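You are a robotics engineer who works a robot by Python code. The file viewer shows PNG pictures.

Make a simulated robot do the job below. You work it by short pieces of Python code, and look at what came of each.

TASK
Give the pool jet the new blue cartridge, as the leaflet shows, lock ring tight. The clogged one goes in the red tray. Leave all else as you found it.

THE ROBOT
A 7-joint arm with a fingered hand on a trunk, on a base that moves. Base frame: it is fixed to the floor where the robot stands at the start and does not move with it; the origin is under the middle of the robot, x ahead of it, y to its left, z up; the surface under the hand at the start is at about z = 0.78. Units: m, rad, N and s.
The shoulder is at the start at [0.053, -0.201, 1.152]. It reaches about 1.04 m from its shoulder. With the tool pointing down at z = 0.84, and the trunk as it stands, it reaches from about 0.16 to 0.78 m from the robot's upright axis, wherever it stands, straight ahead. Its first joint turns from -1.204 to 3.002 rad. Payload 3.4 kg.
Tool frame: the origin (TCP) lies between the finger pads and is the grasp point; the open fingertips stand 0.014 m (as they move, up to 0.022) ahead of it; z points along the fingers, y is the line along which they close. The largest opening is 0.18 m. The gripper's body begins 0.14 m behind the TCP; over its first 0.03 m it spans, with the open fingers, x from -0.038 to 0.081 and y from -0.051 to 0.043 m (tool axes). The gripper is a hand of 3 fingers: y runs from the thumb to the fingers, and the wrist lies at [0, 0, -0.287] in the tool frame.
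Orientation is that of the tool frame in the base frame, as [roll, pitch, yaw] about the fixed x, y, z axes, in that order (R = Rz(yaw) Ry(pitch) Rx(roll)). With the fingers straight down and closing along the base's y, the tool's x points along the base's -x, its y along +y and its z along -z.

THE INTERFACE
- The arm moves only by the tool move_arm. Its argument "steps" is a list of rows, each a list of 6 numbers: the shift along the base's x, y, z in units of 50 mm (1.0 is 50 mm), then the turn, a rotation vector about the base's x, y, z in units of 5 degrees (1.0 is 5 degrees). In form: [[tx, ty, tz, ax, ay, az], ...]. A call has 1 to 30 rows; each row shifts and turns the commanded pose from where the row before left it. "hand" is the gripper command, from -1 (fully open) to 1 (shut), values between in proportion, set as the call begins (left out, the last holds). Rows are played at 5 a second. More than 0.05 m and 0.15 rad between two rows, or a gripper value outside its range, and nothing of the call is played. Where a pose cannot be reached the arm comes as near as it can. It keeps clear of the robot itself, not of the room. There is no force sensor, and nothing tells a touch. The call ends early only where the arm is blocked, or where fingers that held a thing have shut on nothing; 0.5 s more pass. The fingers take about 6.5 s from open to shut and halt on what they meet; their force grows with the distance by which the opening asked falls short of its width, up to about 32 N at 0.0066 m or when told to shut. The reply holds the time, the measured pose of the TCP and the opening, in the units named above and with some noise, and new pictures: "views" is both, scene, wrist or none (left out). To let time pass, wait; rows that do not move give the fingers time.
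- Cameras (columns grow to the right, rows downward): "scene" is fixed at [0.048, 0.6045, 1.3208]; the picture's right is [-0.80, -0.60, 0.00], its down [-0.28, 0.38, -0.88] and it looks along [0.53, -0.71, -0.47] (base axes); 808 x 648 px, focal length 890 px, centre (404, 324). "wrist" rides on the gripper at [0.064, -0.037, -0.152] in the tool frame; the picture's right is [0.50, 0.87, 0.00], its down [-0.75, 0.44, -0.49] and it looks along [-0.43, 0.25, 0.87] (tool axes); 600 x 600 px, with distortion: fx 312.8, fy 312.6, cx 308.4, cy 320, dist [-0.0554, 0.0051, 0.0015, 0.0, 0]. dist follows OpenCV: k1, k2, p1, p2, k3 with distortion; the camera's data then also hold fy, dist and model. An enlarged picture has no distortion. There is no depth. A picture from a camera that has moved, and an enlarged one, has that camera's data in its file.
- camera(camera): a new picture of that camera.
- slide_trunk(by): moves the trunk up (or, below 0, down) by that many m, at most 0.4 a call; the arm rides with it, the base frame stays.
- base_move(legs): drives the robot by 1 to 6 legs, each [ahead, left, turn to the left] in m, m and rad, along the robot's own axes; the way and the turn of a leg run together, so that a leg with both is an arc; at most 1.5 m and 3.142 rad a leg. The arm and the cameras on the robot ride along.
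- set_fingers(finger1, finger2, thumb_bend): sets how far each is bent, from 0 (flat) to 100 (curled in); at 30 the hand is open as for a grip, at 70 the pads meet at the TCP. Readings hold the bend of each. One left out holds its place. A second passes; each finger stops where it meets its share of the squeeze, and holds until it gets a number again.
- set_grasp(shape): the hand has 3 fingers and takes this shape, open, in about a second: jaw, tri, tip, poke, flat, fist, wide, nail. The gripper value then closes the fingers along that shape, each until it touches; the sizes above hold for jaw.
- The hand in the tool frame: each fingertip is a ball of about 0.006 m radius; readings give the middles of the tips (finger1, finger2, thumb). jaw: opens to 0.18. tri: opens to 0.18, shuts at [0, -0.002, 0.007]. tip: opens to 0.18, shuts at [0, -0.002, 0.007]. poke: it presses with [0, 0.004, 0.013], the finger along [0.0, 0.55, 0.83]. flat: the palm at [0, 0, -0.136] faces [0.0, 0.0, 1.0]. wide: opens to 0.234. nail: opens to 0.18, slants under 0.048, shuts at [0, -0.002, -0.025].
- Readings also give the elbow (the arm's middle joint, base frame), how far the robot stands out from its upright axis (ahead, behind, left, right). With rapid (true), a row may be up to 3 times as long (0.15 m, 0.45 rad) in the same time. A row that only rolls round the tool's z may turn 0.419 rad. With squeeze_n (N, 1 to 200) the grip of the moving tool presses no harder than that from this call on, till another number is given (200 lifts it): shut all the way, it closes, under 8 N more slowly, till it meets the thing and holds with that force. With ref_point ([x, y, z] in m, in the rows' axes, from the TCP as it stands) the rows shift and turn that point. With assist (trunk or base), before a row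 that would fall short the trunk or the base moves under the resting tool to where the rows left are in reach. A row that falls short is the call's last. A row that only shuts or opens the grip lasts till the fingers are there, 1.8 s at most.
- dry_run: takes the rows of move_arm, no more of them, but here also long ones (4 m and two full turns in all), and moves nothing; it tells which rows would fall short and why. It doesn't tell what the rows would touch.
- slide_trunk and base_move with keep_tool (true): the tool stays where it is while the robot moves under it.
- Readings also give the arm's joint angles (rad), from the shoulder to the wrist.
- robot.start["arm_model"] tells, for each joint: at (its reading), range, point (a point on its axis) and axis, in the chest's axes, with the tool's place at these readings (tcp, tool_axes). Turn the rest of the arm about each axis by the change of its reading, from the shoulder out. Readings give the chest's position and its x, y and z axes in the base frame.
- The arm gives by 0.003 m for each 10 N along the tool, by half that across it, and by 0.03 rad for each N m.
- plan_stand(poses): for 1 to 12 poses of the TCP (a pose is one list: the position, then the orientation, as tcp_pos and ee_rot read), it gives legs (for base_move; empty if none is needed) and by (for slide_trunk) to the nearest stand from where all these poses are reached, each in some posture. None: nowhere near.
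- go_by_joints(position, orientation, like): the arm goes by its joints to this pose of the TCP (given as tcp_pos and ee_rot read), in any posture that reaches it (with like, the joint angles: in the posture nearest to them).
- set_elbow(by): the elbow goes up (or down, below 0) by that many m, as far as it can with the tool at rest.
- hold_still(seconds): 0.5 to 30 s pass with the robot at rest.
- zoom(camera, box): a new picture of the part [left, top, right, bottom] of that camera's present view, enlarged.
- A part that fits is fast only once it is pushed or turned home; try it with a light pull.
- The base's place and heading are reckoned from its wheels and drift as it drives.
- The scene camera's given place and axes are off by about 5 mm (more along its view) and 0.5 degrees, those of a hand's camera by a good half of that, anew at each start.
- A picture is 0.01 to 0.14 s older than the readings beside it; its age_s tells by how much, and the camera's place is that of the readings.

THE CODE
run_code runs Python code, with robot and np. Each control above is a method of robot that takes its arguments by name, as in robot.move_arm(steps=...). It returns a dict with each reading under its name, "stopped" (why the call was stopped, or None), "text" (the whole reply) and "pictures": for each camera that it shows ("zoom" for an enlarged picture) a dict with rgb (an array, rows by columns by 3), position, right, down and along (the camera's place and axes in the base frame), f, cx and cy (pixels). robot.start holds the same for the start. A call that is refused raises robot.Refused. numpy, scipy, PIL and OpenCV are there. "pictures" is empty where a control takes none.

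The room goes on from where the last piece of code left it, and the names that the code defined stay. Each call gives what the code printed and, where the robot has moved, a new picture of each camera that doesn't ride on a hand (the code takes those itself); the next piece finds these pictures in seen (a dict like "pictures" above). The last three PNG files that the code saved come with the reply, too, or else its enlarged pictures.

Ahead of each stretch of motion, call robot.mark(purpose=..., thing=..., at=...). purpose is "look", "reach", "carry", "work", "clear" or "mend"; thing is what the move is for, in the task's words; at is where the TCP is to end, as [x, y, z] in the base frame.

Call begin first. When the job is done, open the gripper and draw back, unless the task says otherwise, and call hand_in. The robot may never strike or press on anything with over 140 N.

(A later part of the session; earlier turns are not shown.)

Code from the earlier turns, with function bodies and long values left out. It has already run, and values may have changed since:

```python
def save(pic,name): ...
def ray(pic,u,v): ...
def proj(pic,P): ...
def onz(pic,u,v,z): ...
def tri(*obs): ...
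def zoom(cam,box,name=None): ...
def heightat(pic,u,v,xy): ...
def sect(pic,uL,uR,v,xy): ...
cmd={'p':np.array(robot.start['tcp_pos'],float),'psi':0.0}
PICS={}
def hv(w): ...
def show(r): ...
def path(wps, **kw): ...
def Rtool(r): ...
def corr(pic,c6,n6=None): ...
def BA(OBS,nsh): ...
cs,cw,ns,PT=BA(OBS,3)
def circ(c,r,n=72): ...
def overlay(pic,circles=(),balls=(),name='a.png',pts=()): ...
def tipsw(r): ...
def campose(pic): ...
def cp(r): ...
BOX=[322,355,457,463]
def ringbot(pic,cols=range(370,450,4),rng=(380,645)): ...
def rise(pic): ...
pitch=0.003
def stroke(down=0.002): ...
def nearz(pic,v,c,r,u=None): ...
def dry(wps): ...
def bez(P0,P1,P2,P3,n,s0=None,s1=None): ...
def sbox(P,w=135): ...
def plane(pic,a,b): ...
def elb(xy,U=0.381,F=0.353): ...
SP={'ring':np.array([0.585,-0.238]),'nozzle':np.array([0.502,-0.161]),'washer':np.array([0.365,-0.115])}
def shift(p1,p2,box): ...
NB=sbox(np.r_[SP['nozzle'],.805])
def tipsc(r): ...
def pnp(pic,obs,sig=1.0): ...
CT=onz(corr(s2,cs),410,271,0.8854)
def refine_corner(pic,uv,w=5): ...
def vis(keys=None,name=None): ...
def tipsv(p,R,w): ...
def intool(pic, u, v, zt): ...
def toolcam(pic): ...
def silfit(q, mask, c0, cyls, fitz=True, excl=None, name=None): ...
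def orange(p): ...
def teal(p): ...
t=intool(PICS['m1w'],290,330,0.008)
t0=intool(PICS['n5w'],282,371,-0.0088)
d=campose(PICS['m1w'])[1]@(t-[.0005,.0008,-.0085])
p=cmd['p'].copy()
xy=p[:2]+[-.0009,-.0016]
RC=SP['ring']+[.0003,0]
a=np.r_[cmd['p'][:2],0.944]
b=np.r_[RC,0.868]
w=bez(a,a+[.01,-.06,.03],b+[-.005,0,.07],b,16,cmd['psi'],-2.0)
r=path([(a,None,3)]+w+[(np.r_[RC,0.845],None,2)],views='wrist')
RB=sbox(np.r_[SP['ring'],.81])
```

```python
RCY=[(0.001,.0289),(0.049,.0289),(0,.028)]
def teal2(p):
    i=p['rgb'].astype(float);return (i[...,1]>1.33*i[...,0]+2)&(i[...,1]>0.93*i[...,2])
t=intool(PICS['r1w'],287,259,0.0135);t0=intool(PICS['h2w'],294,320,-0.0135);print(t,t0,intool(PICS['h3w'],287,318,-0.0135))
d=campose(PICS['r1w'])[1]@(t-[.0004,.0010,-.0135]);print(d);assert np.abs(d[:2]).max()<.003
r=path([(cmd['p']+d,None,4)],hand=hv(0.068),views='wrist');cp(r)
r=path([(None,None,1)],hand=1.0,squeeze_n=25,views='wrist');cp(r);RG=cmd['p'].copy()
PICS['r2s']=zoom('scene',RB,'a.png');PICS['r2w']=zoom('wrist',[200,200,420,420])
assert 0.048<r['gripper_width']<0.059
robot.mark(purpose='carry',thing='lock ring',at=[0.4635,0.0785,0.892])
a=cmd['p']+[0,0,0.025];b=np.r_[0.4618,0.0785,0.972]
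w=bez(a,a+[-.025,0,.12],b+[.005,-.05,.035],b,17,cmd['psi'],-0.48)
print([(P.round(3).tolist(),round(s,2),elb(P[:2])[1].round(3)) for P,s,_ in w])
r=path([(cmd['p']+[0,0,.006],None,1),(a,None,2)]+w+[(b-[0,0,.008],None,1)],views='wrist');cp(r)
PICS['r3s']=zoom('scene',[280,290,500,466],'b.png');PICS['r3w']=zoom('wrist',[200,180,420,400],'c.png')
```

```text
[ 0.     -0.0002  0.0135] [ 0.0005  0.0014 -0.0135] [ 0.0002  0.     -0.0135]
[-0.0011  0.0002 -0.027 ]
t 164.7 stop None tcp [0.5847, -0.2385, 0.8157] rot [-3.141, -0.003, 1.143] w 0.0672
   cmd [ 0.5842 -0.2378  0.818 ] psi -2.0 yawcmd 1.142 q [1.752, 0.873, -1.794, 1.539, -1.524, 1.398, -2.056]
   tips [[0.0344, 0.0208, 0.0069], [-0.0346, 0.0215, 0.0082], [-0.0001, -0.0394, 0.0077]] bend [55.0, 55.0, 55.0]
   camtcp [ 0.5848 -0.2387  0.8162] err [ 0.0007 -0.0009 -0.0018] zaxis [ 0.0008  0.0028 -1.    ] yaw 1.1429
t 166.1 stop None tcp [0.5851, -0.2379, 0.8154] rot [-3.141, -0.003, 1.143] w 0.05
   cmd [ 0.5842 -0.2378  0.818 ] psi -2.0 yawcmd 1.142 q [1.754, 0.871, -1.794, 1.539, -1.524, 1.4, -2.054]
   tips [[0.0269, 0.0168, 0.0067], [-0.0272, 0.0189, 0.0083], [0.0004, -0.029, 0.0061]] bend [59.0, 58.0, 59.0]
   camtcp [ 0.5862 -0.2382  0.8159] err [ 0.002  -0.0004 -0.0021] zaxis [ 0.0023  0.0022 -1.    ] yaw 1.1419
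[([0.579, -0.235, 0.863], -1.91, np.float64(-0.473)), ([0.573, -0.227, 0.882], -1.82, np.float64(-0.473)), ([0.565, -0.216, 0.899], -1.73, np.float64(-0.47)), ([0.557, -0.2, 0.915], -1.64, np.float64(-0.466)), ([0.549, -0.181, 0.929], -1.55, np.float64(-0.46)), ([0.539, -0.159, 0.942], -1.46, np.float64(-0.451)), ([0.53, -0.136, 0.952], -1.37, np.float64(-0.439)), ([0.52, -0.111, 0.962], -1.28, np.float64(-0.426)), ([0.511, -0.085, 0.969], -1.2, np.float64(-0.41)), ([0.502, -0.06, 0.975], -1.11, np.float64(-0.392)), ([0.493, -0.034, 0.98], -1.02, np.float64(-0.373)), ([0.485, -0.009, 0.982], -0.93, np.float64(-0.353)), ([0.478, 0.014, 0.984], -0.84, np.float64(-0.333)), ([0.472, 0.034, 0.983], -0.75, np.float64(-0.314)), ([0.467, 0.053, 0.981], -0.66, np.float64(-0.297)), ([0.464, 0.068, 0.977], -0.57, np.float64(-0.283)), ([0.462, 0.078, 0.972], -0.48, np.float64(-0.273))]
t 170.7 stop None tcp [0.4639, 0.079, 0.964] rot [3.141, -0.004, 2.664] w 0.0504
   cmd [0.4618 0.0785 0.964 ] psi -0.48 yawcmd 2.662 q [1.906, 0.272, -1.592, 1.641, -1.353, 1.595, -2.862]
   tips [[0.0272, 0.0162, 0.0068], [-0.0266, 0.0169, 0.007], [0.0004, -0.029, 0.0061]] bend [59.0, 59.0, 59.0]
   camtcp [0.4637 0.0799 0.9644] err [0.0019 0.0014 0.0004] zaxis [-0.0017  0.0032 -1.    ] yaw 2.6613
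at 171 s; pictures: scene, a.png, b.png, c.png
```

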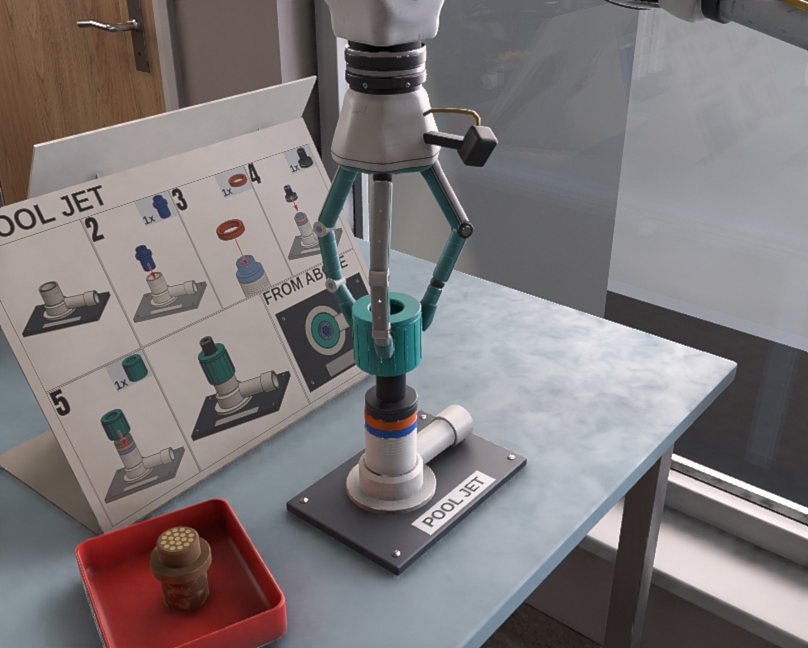

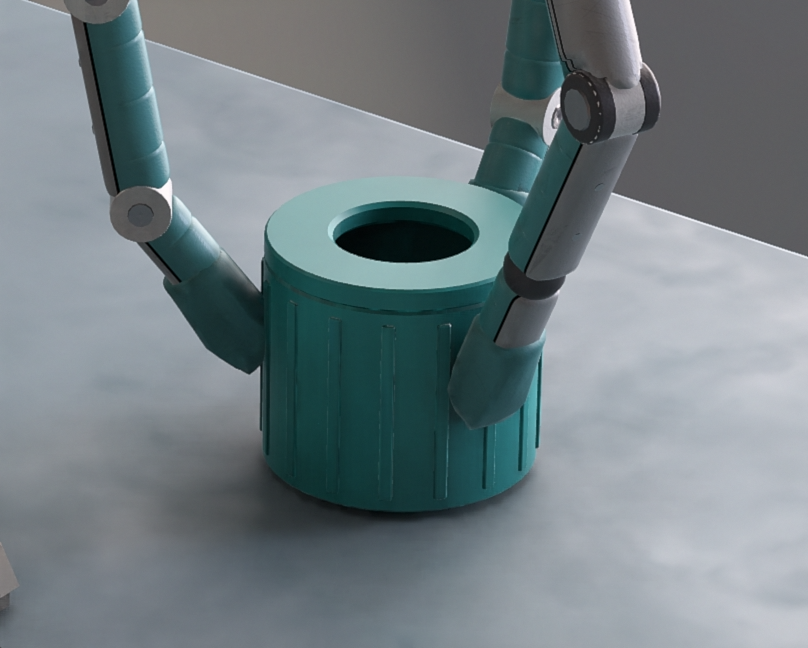

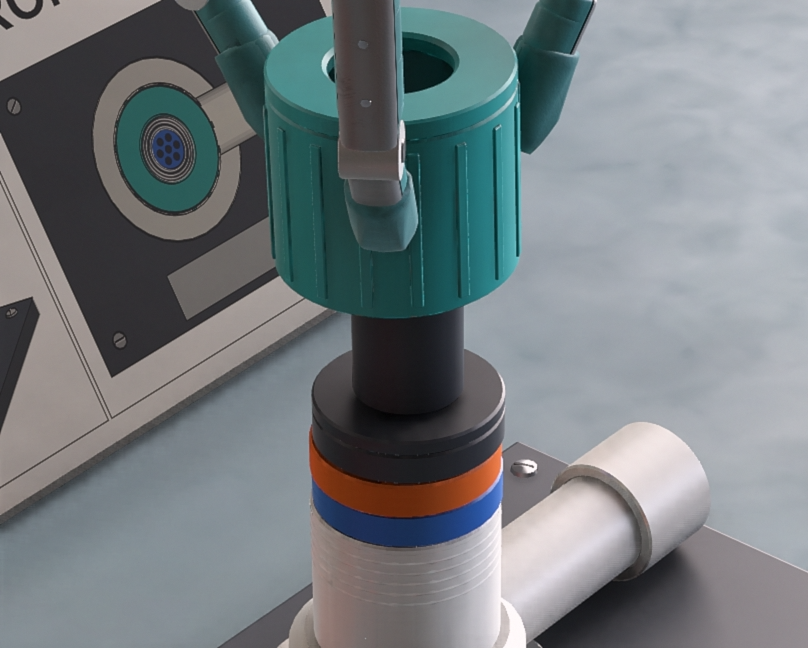

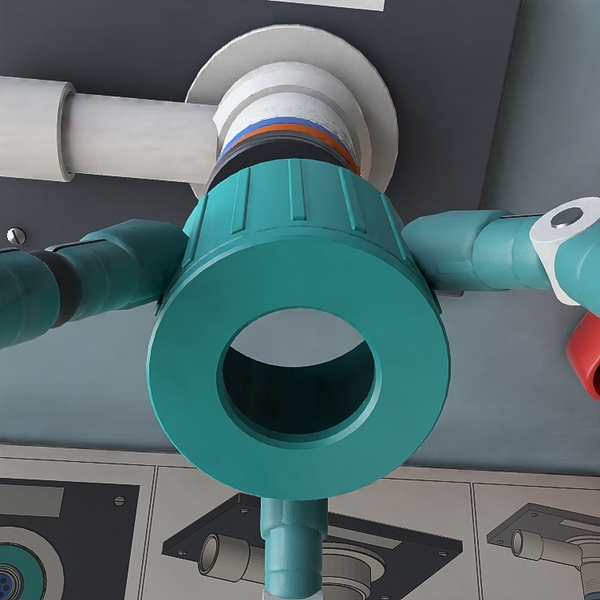

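```python
p=cmd['p'].copy();xy=p[:2]+[-.0015,-.0008]
r=path([(np.r_[xy,0.956],None,1),(np.r_[xy,0.931],None,5)],views='wrist');cp(r)
PICS['r4s']=zoom('scene',[295,320,485,472]);PICS['r4w']=zoom('wrist',[200,200,420,420],'c.png')
overlay(corr(PICS['r4s'],cs),circles=[(np.r_[CT[:2],z],.029) for z in (.897,.946)],name='b.png')
PICS['r4w2']=zoom('wrist',[250,200,360,310],'a.png')
```

```text
t 172.5 stop None tcp [0.4614, 0.0772, 0.928] rot [3.141, -0.005, 2.66] w 0.0504
   cmd [0.4603 0.0777 0.931 ] psi -0.48 yawcmd 2.662 q [1.857, 0.279, -1.621, 1.669, -1.403, 1.553, -2.847]
   tips [[0.0272, 0.0162, 0.0068], [-0.0266, 0.0169, 0.007], [0.0004, -0.029, 0.0061]] bend [59.0, 59.0, 59.0]
   camtcp [0.4628 0.0772 0.9302] err [ 0.0025 -0.0005 -0.0008] zaxis [-0.0015  0.0017 -1.    ] yaw 2.661
at 172 s; pictures: scene, c.png, b.png, a.png
```

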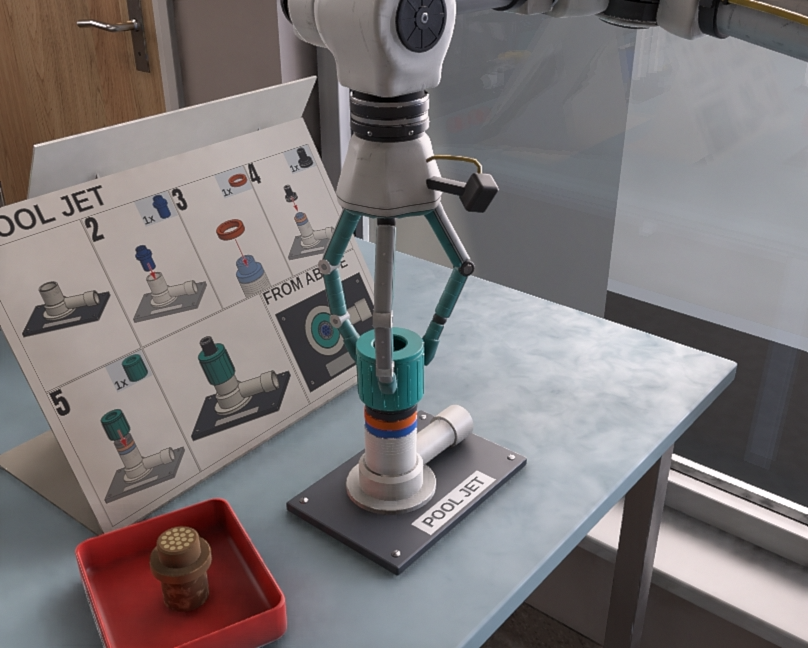

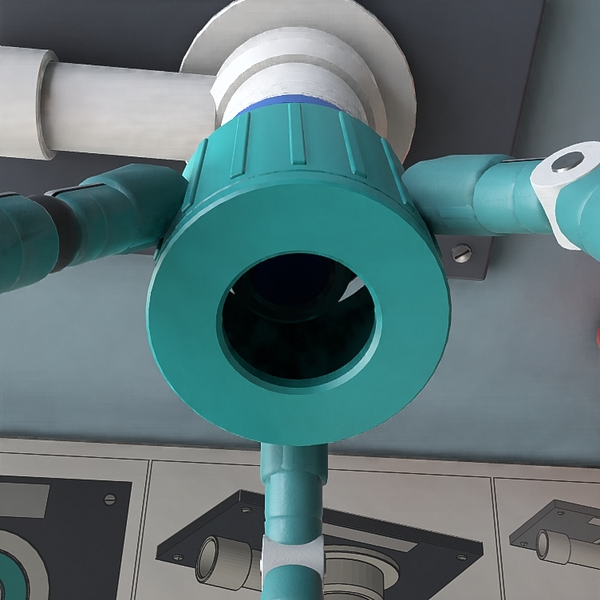

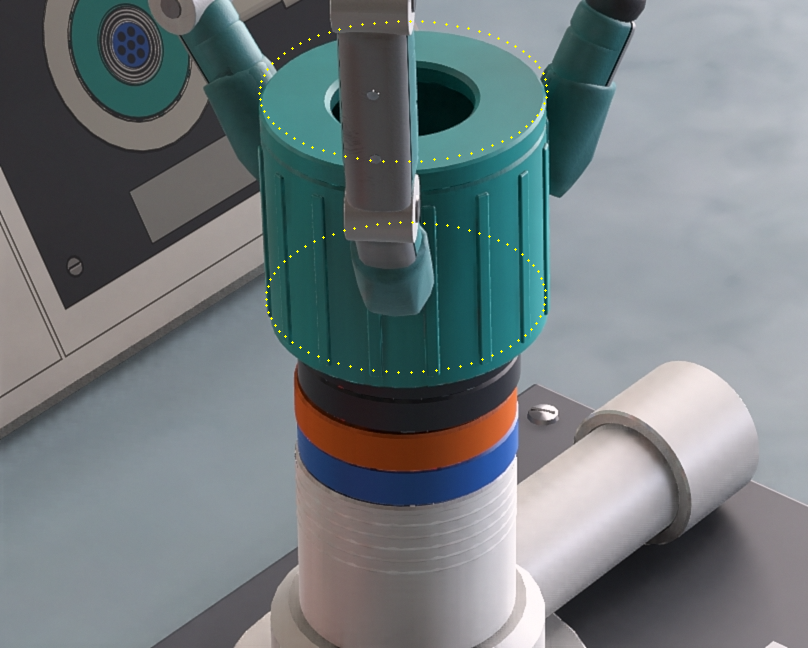

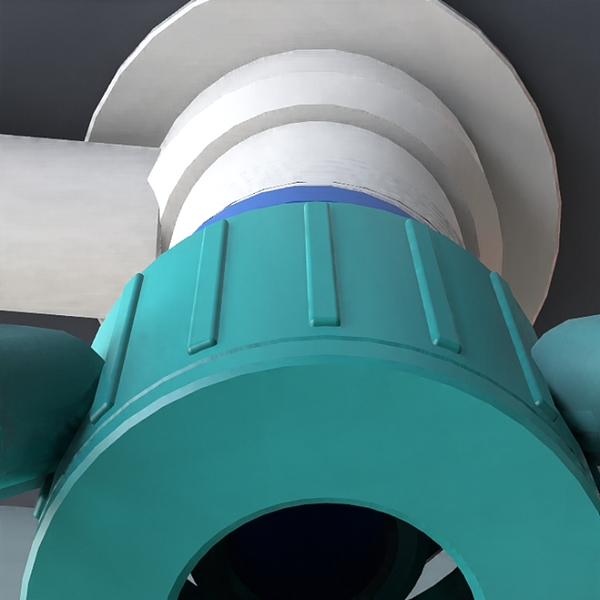

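```python
xy=cmd['p'][:2].copy()
r=path([(np.r_[xy,0.922],None,3),(np.r_[xy,0.912],None,3)],views='wrist');cp(r)
z=zoom('scene',BOX,'a.png');rs=rise(z);print('rise',rs)
if rs<32.5:
    r=path([(np.r_[xy,0.898],None,4),(np.r_[xy,0.8915],None,3)],views='wrist');cp(r)
PICS['r5s']=zoom('scene',BOX,'b.png');PICS['r5w']=zoom('wrist',[200,200,420,420],'c.png');print('rise',rise(PICS['r5s']))
```

```text
t 174.0 stop None tcp [0.463, 0.0777, 0.9134] rot [3.139, -0.005, 2.66] w 0.0502
   cmd [0.4603 0.0777 0.912 ] psi -0.48 yawcmd 2.662 q [1.834, 0.279, -1.635, 1.672, -1.426, 1.534, -2.845]
   tips [[0.0272, 0.0162, 0.0068], [-0.0271, 0.0154, 0.0075], [0.0, -0.0301, 0.0072]] bend [59.0, 59.0, 59.0]
   camtcp [0.4625 0.0788 0.9134] err [0.0022 0.0011 0.0014] zaxis [-0.0011  0.0015 -1.    ] yaw 2.6596
rise 19.74475116211612
t 176.0 stop None tcp [0.4612, 0.0787, 0.8905] rot [3.139, -0.005, 2.66] w 0.0502
   cmd [0.4603 0.0777 0.8915] psi -0.48 yawcmd 2.662 q [1.817, 0.278, -1.669, 1.681, -1.45, 1.497, -2.838]
   tips [[0.0272, 0.0162, 0.0068], [-0.0271, 0.0154, 0.0075], [0.0008, -0.0292, 0.0066]] bend [59.0, 59.0, 59.0]
   camtcp [0.4626 0.0791 0.8923] err [0.0023 0.0014 0.0008] zaxis [ 0.0007  0.0041 -1.    ] yaw 2.6595
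rise 10.49557636308353
at 176 s; pictures: scene, a.png, b.png, c.png
```

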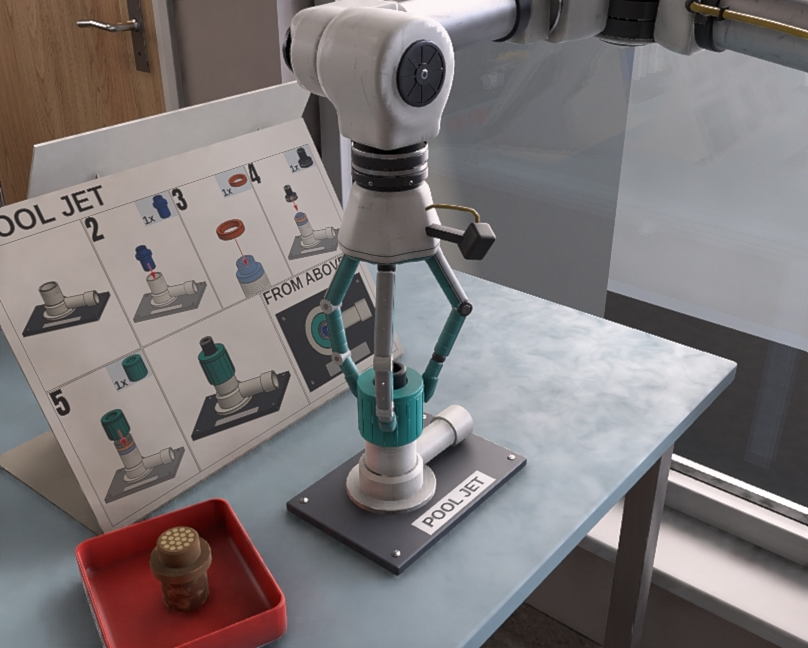

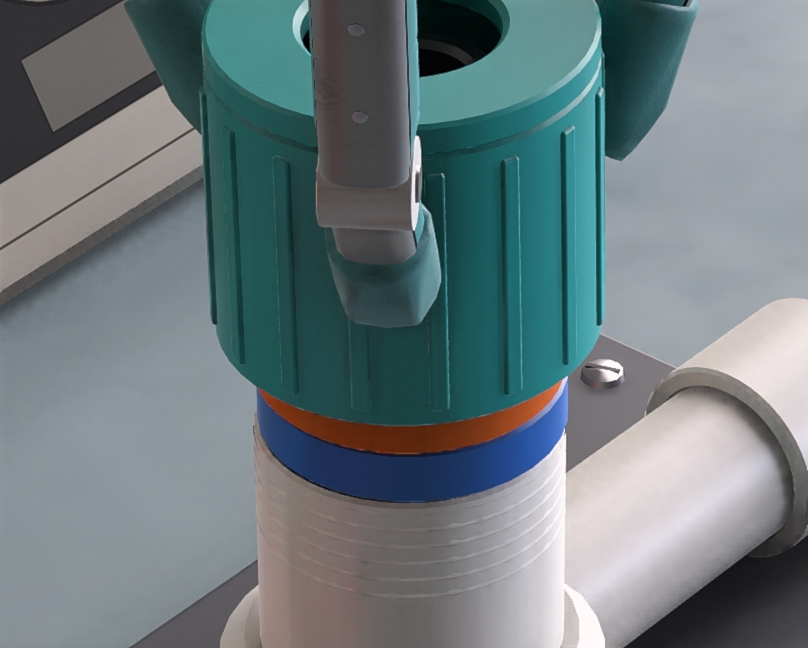

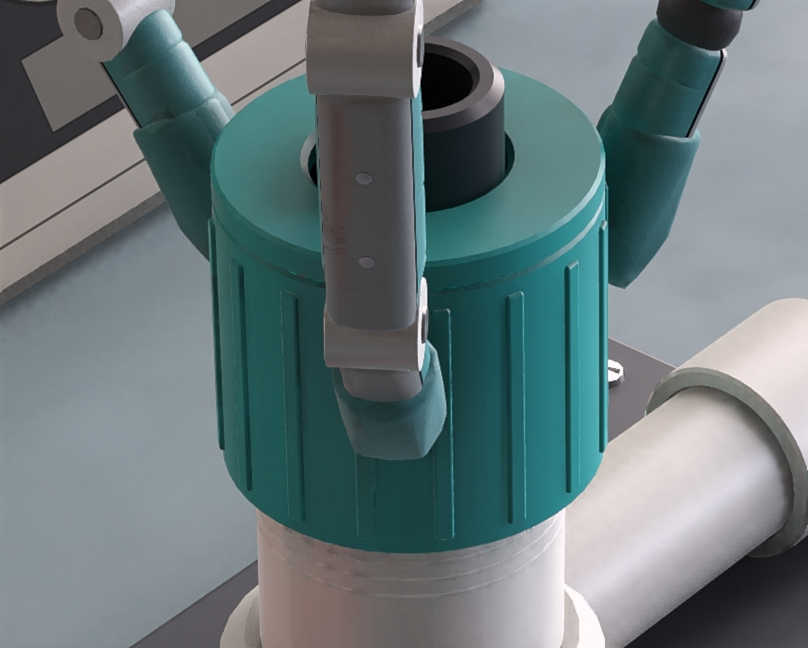

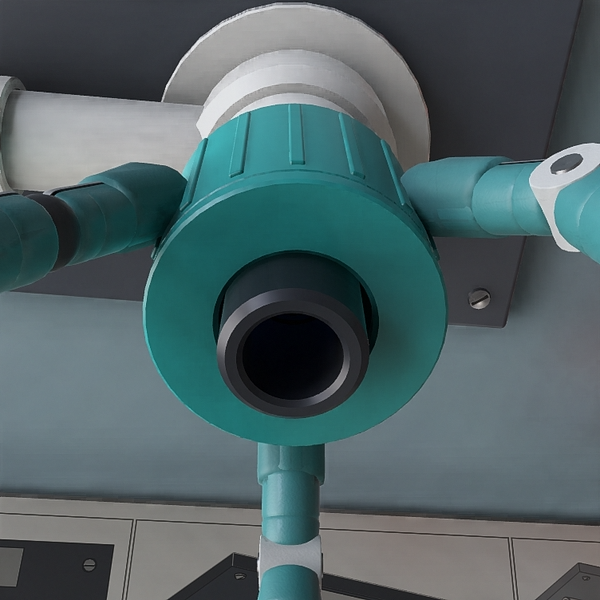

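```python
robot.mark(purpose='work',thing='lock ring',at=[0.4635,0.0785,0.882])
p=cmd['p'].copy();s=cmd['psi']
r=path([(p+[.0003,0,-.002],s-.1,2),(p+[.0005,0,-.003],s-1.5,10)],hand=1.0,squeeze_n=32,views='wrist');cp(r)
PICS['r6s']=zoom('scene',BOX,'b.png');PICS['r6w']=zoom('wrist',[200,200,420,420],'c.png');print('rise',rise(PICS['r6s']))
```

```text
t 178.9 stop None tcp [0.4633, 0.0787, 0.8879] rot [-3.141, -0.006, 1.156] w 0.0508
   cmd [0.4608 0.0777 0.8885] psi -1.98 yawcmd 1.162 q [1.855, 0.274, -1.723, 1.682, -1.419, 1.443, -1.342]
   tips [[0.0267, 0.0169, 0.0056], [-0.0271, 0.0154, 0.0075], [0.0003, -0.0301, 0.0067]] bend [59.0, 59.0, 59.0]
   camtcp [0.4636 0.0784 0.8899] err [0.0028 0.0007 0.0014] zaxis [ 0.0025  0.0039 -1.    ] yaw 1.1552
rise 8.34034290358525
at 179 s; pictures: scene, b.png, c.png
```

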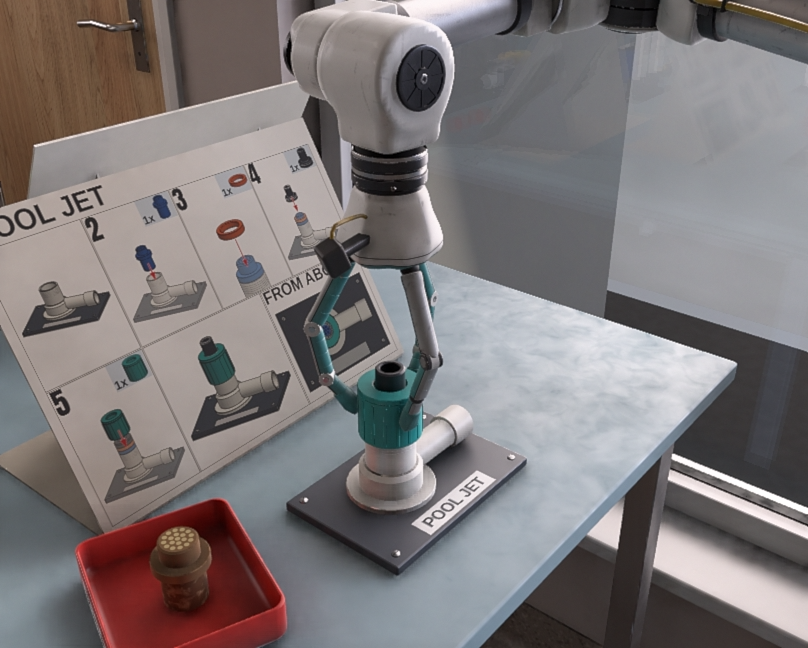

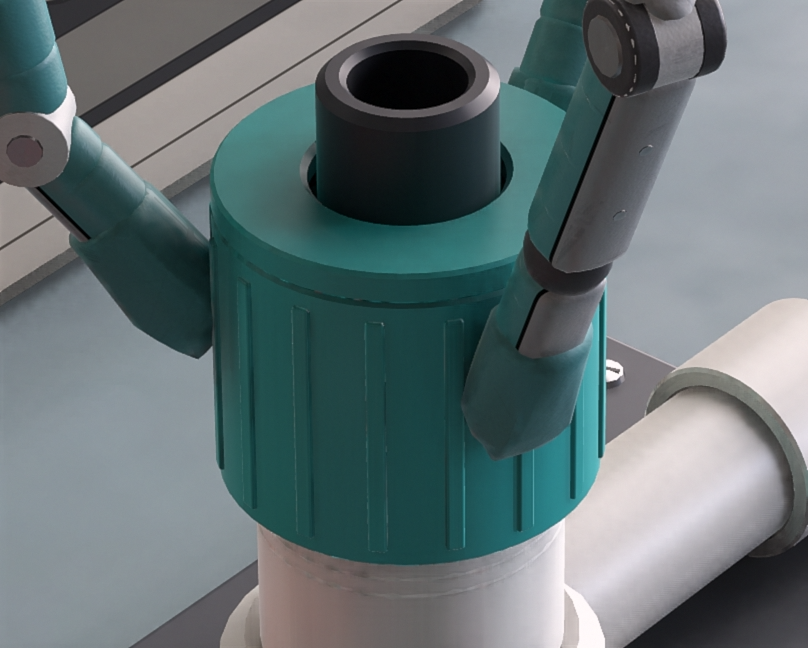

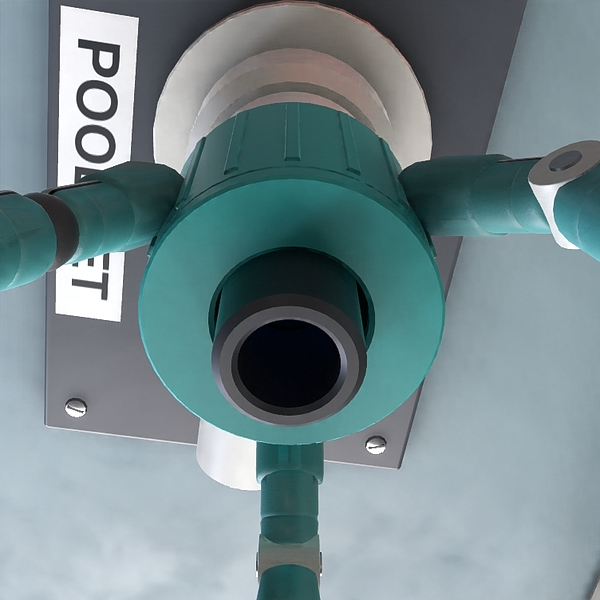

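```python
p=cmd['p'].copy();s=cmd['psi']
r=path([(p+[0,0,-.0007],s-.14,1),(None,s-2.1,7),(p+[0,0,-.0018],s-2.24,1),(None,-6.25,7)],views='wrist');cp(r)
PICS['r7s']=zoom('scene',BOX,'b.png');PICS['r7w']=zoom('wrist',[200,200,420,420],'c.png');print('rise',rise(PICS['r7s']));print(r['text'])
```

```text
t 182.7 stop None tcp [0.463, 0.0774, 0.885] rot [3.137, -0.002, -3.115] w 0.0513
   cmd [0.4608 0.0777 0.8867] psi -6.25 yawcmd -3.108 q [2.119, 0.204, -2.051, 1.695, -1.159, 1.166, 2.843]
   tips [[0.0263, 0.0163, 0.005], [-0.0283, 0.0153, 0.0064], [0.0002, -0.03, 0.0061]] bend [59.0, 59.0, 59.0]
   camtcp [0.4644 0.0778 0.8871] err [0.0036 0.0001 0.0004] zaxis [-0.0029  0.0052 -1.    ] yaw -3.1149
rise 6.161397801425284
t: 182.7
tcp_pos: [0.463, 0.0774, 0.885]
ee_rot: [3.137, -0.002, -3.115]
gripper_width: 0.0513
shape: jaw
bend: [59.0, 59.0, 59.0]
fingertips: [[0.0263, 0.0163, 0.005], [-0.0283, 0.0153, 0.0064], [0.0002, -0.03, 0.0061]]
joint angles: [2.119, 0.204, -2.051, 1.695, -1.159, 1.166, 2.843]
elbow: [0.4058, -0.2519, 1.2993]
joints allow a turn about the tool's z of: [0.524, -5.934]
trunk travel left (down, up): [-0.261, 0.281]
robot x, y, heading: [0.0008, 0.0035, 0.003]
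stands out: [0.576, 0.255, 0.238, 0.326]
chest position: [0.0376, -0.0023, 1.1551]
chest axes: [[0.9934, 0.0002, -0.1147], [0.0, 1.0, 0.0017], [0.1147, -0.0017, 0.9934]]
at 183 s; pictures: scene, b.png, c.png
```

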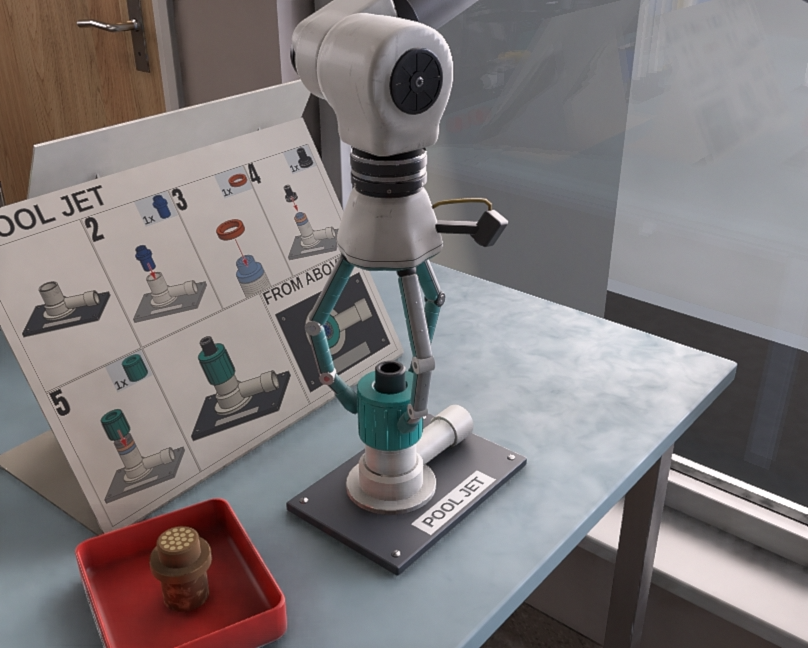

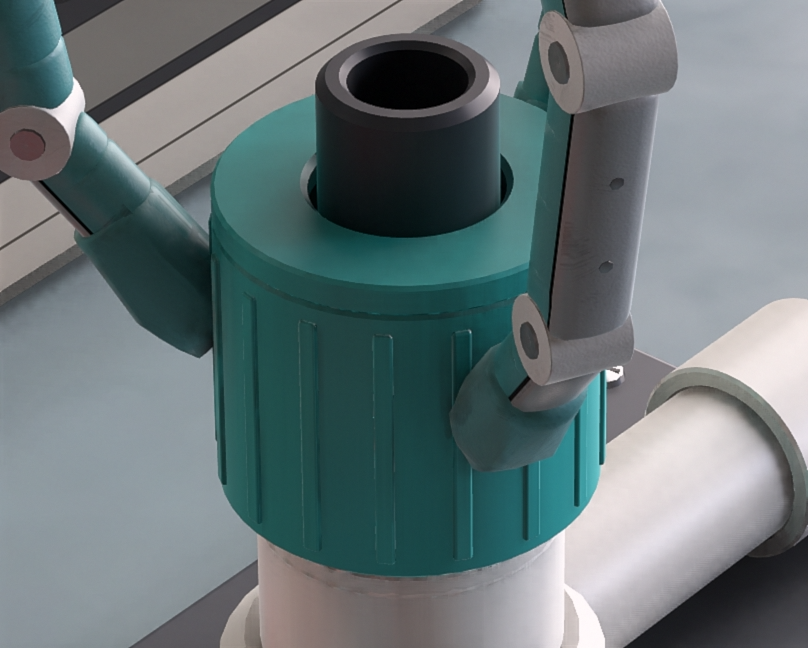

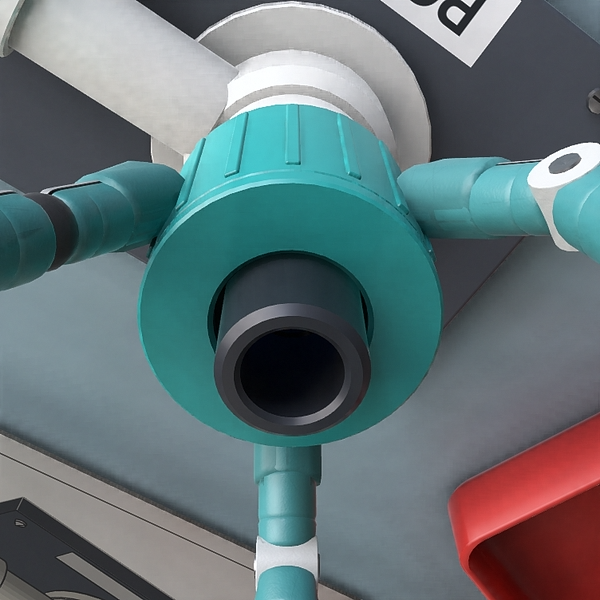

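```python
def tstroke(a):
    p=cmd['p'].copy();s=cmd['psi']
    r=path([(None,None,3),(None,s+a,int(np.ceil(a/.39)))],hand=hv(0.074),views='wrist');cp(r)
    print('rise after release',rise(zoom('scene',BOX)))
    r=path([(None,None,1)],hand=1.0,views='wrist');cp(r)
    s=cmd['psi'];dz=pitch*a/2/np.pi;n=int(np.ceil((a/2-.14)/.3))
    r=path([(p-[0,0,dz/2],s-.14,1),(None,s-a/2,n),(p-[0,0,dz],s-a/2-.14,1),(None,s-a,n)],views='wrist');cp(r)
    z=zoom('scene',BOX,'b.png');w=zoom('wrist',[200,200,420,420],'c.png');rs=rise(z);print('rise',rs)
    return r,rs
r,rs=tstroke(4.7)
if not r['stopped'] and 3.5<rs<4.3: r,rs=tstroke(4.7)
```

```text
t 187.3 stop None tcp [0.4637, 0.0784, 0.8865] rot [-3.14, -0.002, 1.59] w 0.0741
   cmd [0.4608 0.0777 0.8867] psi -1.55 yawcmd 1.592 q [1.841, 0.272, -1.712, 1.677, -1.428, 1.459, -1.777]
   tips [[0.0371, 0.0226, 0.0069], [-0.038, 0.0222, 0.0077], [0.0003, -0.0425, 0.0068]] bend [54.0, 53.0, 53.0]
   camtcp [0.4639 0.0775 0.8874] err [ 0.0031 -0.0002  0.0007] zaxis [-0.0014  0.0009 -1.    ] yaw 1.5917
rise after release 6.189925616141173
t 188.8 stop None tcp [0.4632, 0.0791, 0.8863] rot [-3.14, -0.002, 1.588] w 0.0527
   cmd [0.4608 0.0777 0.8867] psi -1.55 yawcmd 1.592 q [1.841, 0.272, -1.712, 1.679, -1.428, 1.457, -1.772]
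   tips [[0.0268, 0.0156, 0.0063], [-0.0267, 0.0157, 0.0063], [0.0002, -0.0299, 0.0063]] bend [59.0, 59.0, 58.0]
   camtcp [0.4637 0.0776 0.8858] err [ 0.0029 -0.0001 -0.0009] zaxis [-0.0007  0.0011 -1.    ] yaw 1.5858
t 193.0 stop None tcp [0.4641, 0.077, 0.883] rot [3.135, -0.001, -3.118] w 0.053
   cmd [0.4608 0.0777 0.8845] psi -6.25 yawcmd -3.108 q [2.098, 0.208, -2.044, 1.693, -1.178, 1.168, 2.854]
   tips [[0.0268, 0.0156, 0.0063], [-0.0274, 0.016, 0.007], [-0.0007, -0.0297, 0.005]] bend [59.0, 59.0, 58.0]
   camtcp [0.4657 0.0784 0.8854] err [0.0049 0.0007 0.001 ] zaxis [-0.0012  0.0055 -1.    ] yaw -3.1183
rise 3.9962396971518035
t 197.6 stop None tcp [0.4626, 0.0763, 0.8823] rot [3.14, -0.004, 1.592] w 0.074
   cmd [0.4608 0.0777 0.8845] psi -1.55 yawcmd 1.592 q [1.833, 0.278, -1.71, 1.684, -1.438, 1.456, -1.773]
   tips [[0.0365, 0.0205, 0.0073], [-0.037, 0.0219, 0.007], [0.0, -0.0431, 0.0067]] bend [54.0, 53.0, 54.0]
   camtcp [0.4633 0.0776 0.8845] err [ 0.0025 -0.0001  0.    ] zaxis [ 0.0001  0.0038 -1.    ] yaw 1.5916
rise after release 3.9869420402961704
t 199.1 stop None tcp [0.4614, 0.0763, 0.8827] rot [3.14, -0.005, 1.588] w 0.0521
   cmd [0.4608 0.0777 0.8845] psi -1.55 yawcmd 1.592 q [1.833, 0.276, -1.71, 1.686, -1.44, 1.454, -1.768]
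   tips [[0.0283, 0.0171, 0.0062], [-0.0268, 0.0154, 0.0069], [0.0001, -0.0281, 0.0062]] bend [58.0, 59.0, 59.0]
   camtcp [0.4616 0.0777 0.8836] err [ 0.0008  0.     -0.0009] zaxis [ 0.001   0.0024 -1.    ] yaw 1.5884
t 203.3 stop None tcp [0.4635, 0.0766, 0.8806] rot [3.135, -0.001, -3.11] w 0.0523
   cmd [0.4608 0.0777 0.8822] psi -6.25 yawcmd -3.108 q [2.1, 0.211, -2.039, 1.696, -1.183, 1.171, 2.848]
   tips [[0.0283, 0.0171, 0.0062], [-0.0268, 0.0154, 0.0069], [0.0001, -0.0281, 0.0062]] bend [59.0, 59.0, 59.0]
   camtcp [0.4645 0.0787 0.882 ] err [ 0.0037  0.001  -0.0002] zaxis [ 0.0005  0.0091 -1.    ] yaw -3.1119
rise 1.7529987435928966
at 203 s; pictures: scene, b.png, c.png
```

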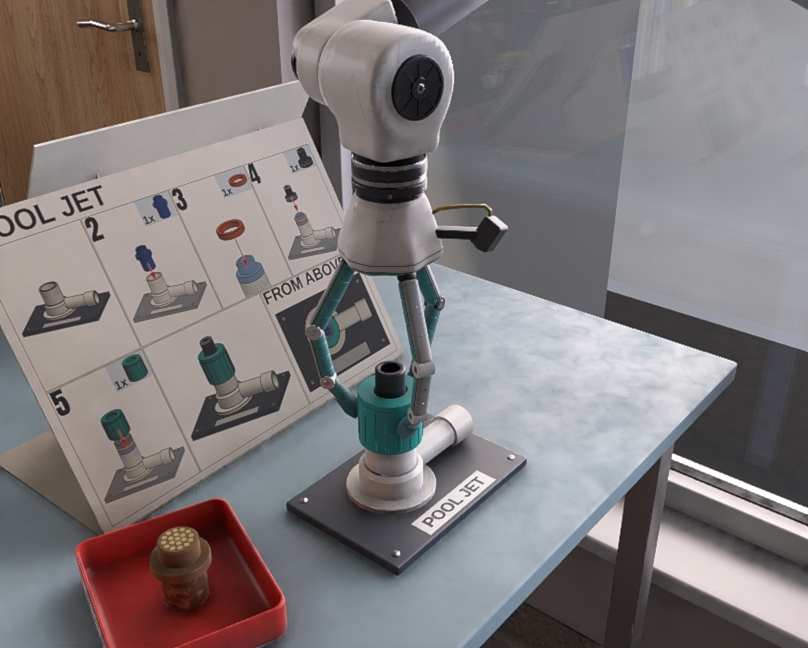

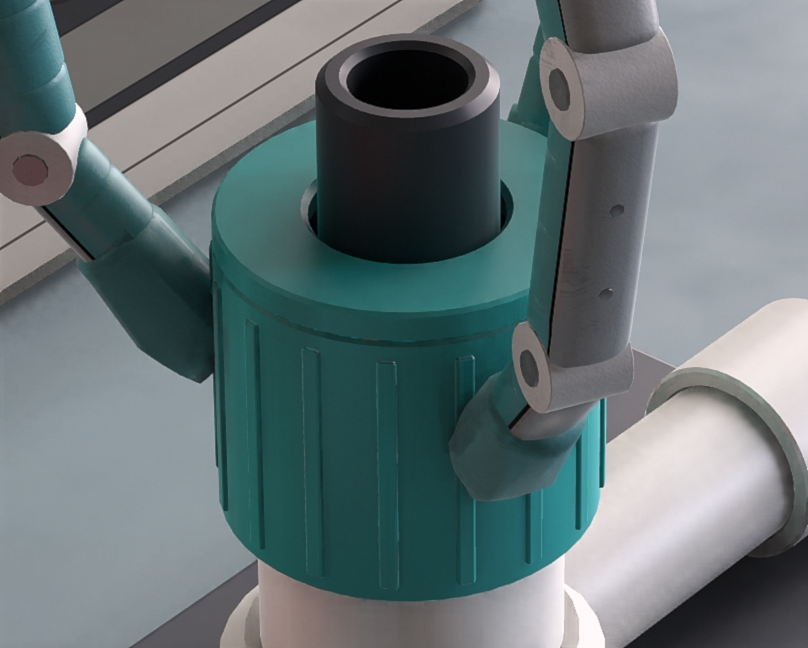

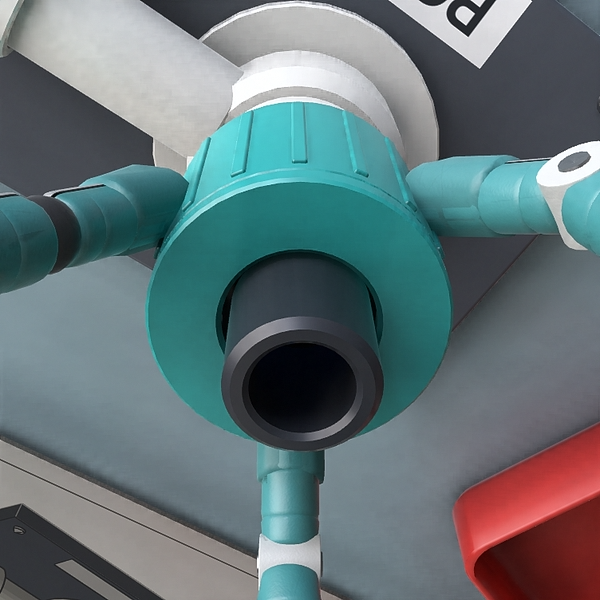

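```python
p=cmd['p'].copy();s=cmd['psi']
r=path([(None,None,3),(None,s+5.2,14)],hand=hv(0.074),views='wrist');cp(r)
r=path([(None,None,1)],hand=1.0,squeeze_n=200,views='wrist');cp(r)
PICS['t0w']=zoom('wrist',[200,200,420,420],'a.png')
s=cmd['psi']
r=path([(p-[0,0,.0008],s-.14,1),(None,s-2.9,10),(p-[0,0,.0016],s-3.4,4),(p-[0,0,.0018],s-3.75,5)],views='wrist');cp(r)
PICS['t1s']=zoom('scene',BOX,'b.png');PICS['t1w']=zoom('wrist',[200,200,420,420],'c.png');print('rise',rise(PICS['t1s']))
```

```text
t 208.1 stop None tcp [0.4628, 0.0774, 0.8826] rot [3.139, -0.003, 2.088] w 0.074
   cmd [0.4608 0.0777 0.8822] psi -1.05 yawcmd 2.092 q [1.813, 0.278, -1.684, 1.682, -1.457, 1.477, -2.265]
   tips [[0.0372, 0.0219, 0.0067], [-0.0383, 0.0214, 0.0068], [0.0001, -0.0423, 0.0073]] bend [54.0, 53.0, 53.0]
   camtcp [0.4625 0.0778 0.8824] err [0.0017 0.0001 0.0002] zaxis [ 0.0024  0.0042 -1.    ] yaw 2.0875
t 209.7 stop None tcp [0.4613, 0.0779, 0.8803] rot [3.139, -0.004, 2.085] w 0.0507
   cmd [0.4608 0.0777 0.8822] psi -1.05 yawcmd 2.092 q [1.813, 0.278, -1.686, 1.686, -1.459, 1.475, -2.26]
   tips [[0.0264, 0.0164, 0.0073], [-0.0267, 0.0171, 0.0074], [-0.0006, -0.029, 0.006]] bend [59.0, 59.0, 59.0]
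   camtcp [0.4619 0.0774 0.8833] err [ 0.0011 -0.0003  0.0011] zaxis [ 0.0052  0.0027 -1.    ] yaw 2.0863
t 214.3 stop None tcp [0.4654, 0.0779, 0.8791] rot [3.137, 0.001, -1.651] w 0.0513
   cmd [0.4608 0.0777 0.8804] psi -4.8 yawcmd -1.658 q [1.981, 0.243, -1.904, 1.679, -1.297, 1.293, 1.428]
   tips [[0.0276, 0.0146, 0.0071], [-0.0267, 0.0171, 0.0074], [-0.0001, -0.0299, 0.006]] bend [59.0, 59.0, 59.0]
   camtcp [0.4637 0.0789 0.8813] err [0.0029 0.0012 0.0009] zaxis [-0.0054  0.0031 -1.    ] yaw -1.649
rise 0.03433696678840254
at 214 s; pictures: scene, a.png, b.png, c.png
```

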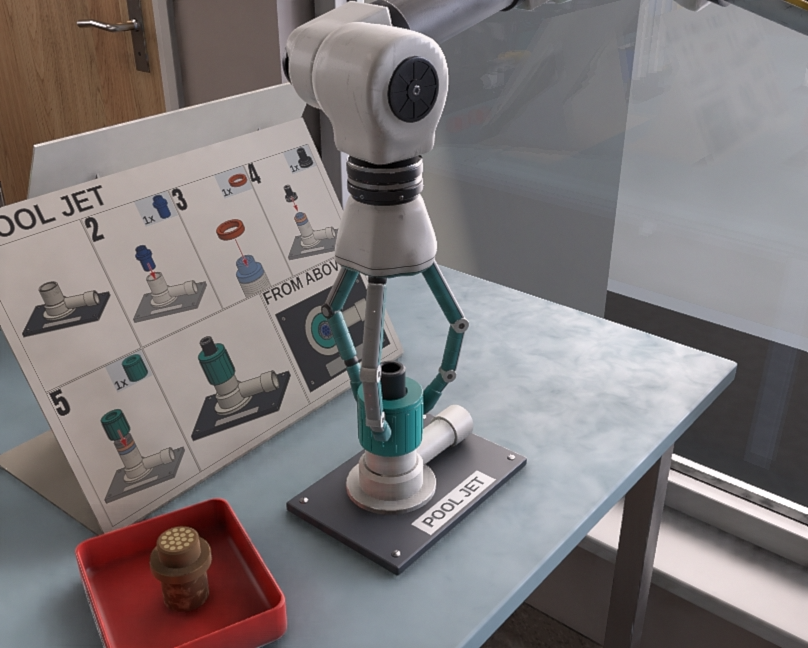

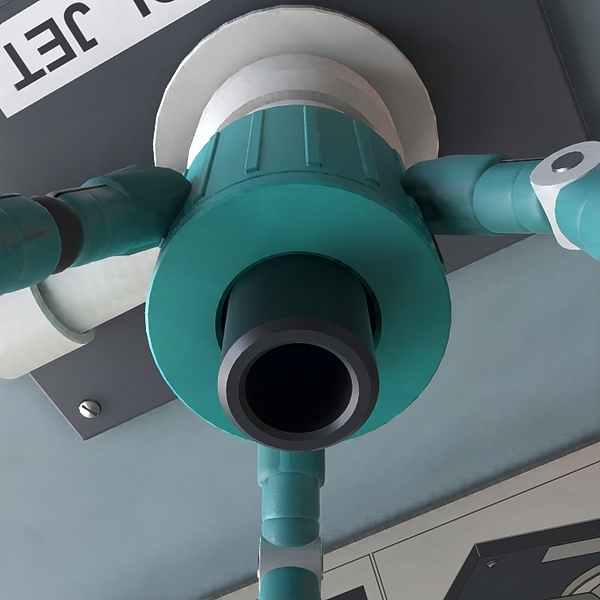

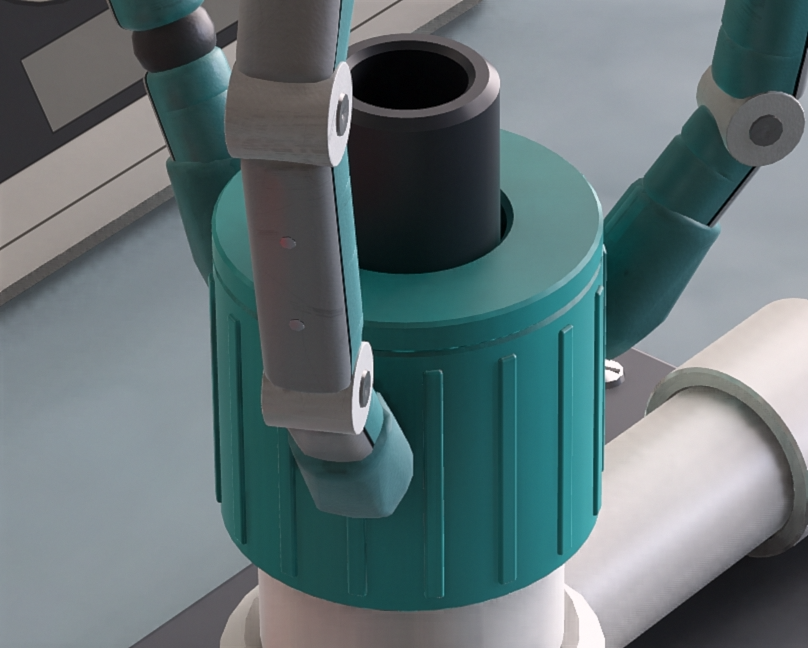

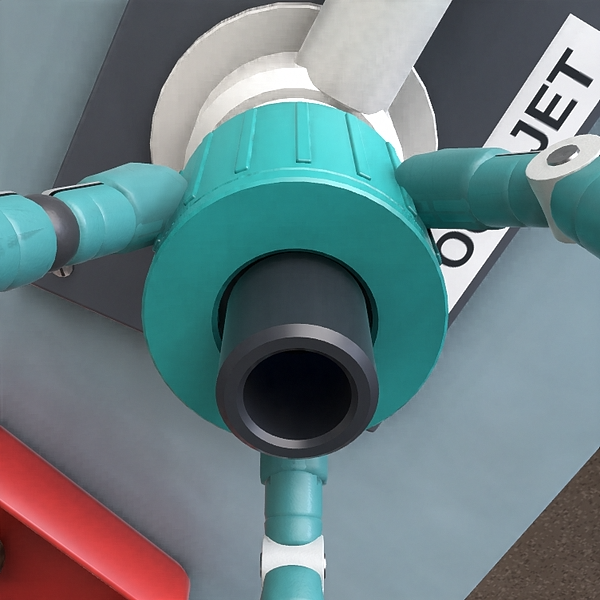

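```python
r=path([(None,cmd['psi']-.16,4)],views='wrist');cp(r)
PICS['t2s']=zoom('scene',BOX,'b.png');PICS['t2w']=zoom('wrist',[200,200,420,420],'c.png');print('rise',rise(PICS['t2s']))
print(shift(PICS['t1s'],PICS['t2s'],(418,360,450,590)))
```

```text
t 215.6 stop None tcp [0.4659, 0.0792, 0.8796] rot [3.141, 0.0, -1.796] w 0.0514
   cmd [0.4608 0.0777 0.8804] psi -4.96 yawcmd -1.818 q [1.99, 0.239, -1.913, 1.679, -1.292, 1.283, 1.574]
   tips [[0.0295, 0.0136, 0.007], [-0.0243, 0.0172, 0.0057], [-0.0001, -0.0299, 0.006]] bend [59.0, 59.0, 59.0]
   camtcp [0.4644 0.0806 0.8796] err [ 0.0036  0.0029 -0.0008] zaxis [-0.0033  0.0023 -1.    ] yaw -1.7968
rise 0.0038744032949611235
(np.float32(-13.01), np.float32(1.17), 0.921)
at 216 s; pictures: scene, b.png, c.png
```

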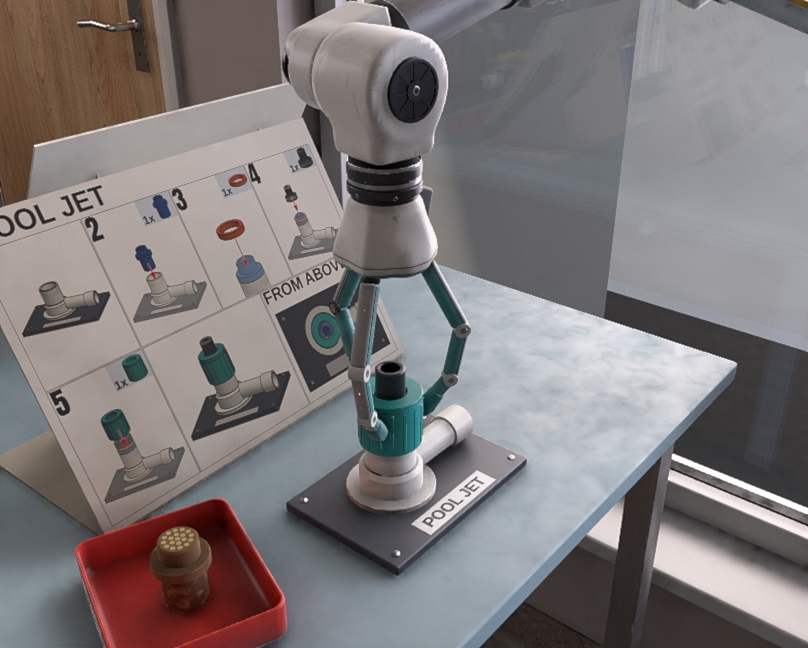

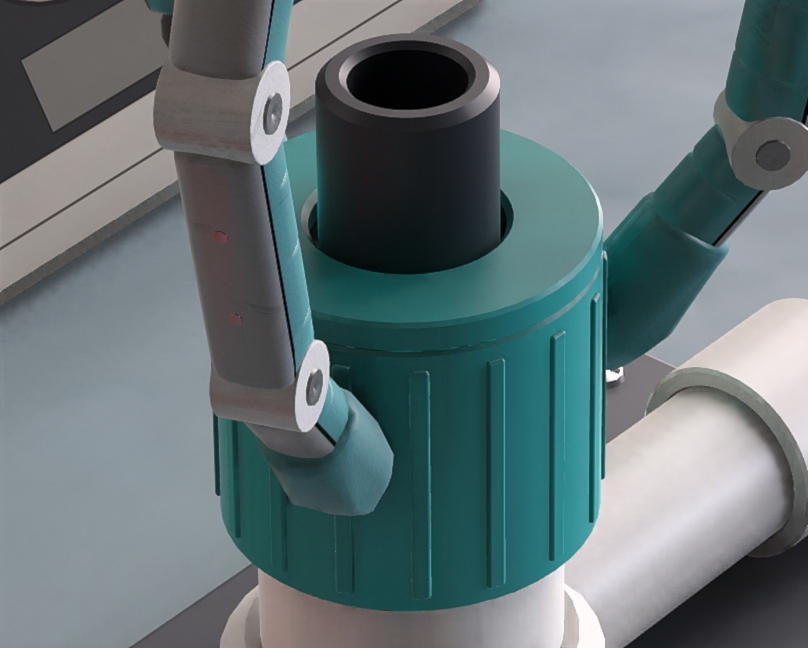

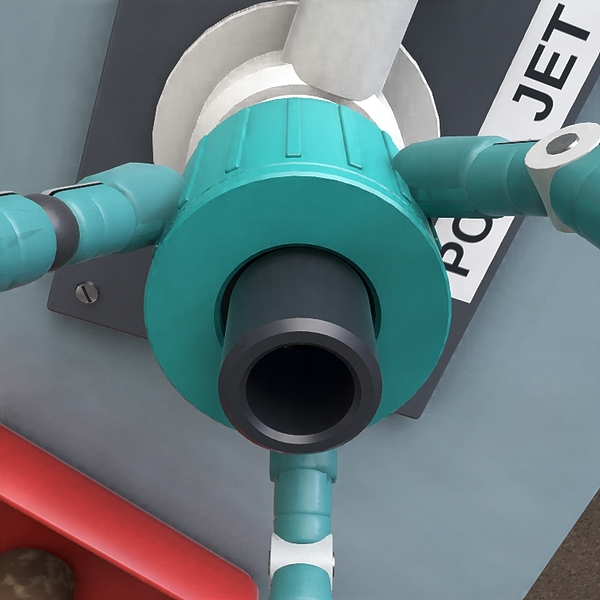

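```python
r=path([(None,cmd['psi']-.12,3)],views='wrist');cp(r)
PICS['t3s']=zoom('scene',BOX,'b.png');PICS['t3w']=zoom('wrist',[200,200,420,420],'c.png');print('rise',rise(PICS['t3s']))
print(shift(PICS['t2s'],PICS['t3s'],(405,360,437,590)))
```

```text
t 216.8 stop None tcp [0.466, 0.0789, 0.8796] rot [-3.141, -0.001, -1.896] w 0.0514
   cmd [0.4608 0.0777 0.8804] psi -5.08 yawcmd -1.938 q [1.997, 0.236, -1.92, 1.681, -1.288, 1.278, 1.677]
   tips [[0.03, 0.0113, 0.0069], [-0.024, 0.0192, 0.0061], [-0.0001, -0.0299, 0.006]] bend [59.0, 59.0, 58.0]
   camtcp [0.4657 0.0792 0.88  ] err [ 0.0049  0.0015 -0.0004] zaxis [ 0.0008  0.0005 -1.    ] yaw -1.8984
rise 0.005298854469576193
(np.float32(-0.09), np.float32(0.08), 0.962)
at 217 s; pictures: scene, b.png, c.png
```

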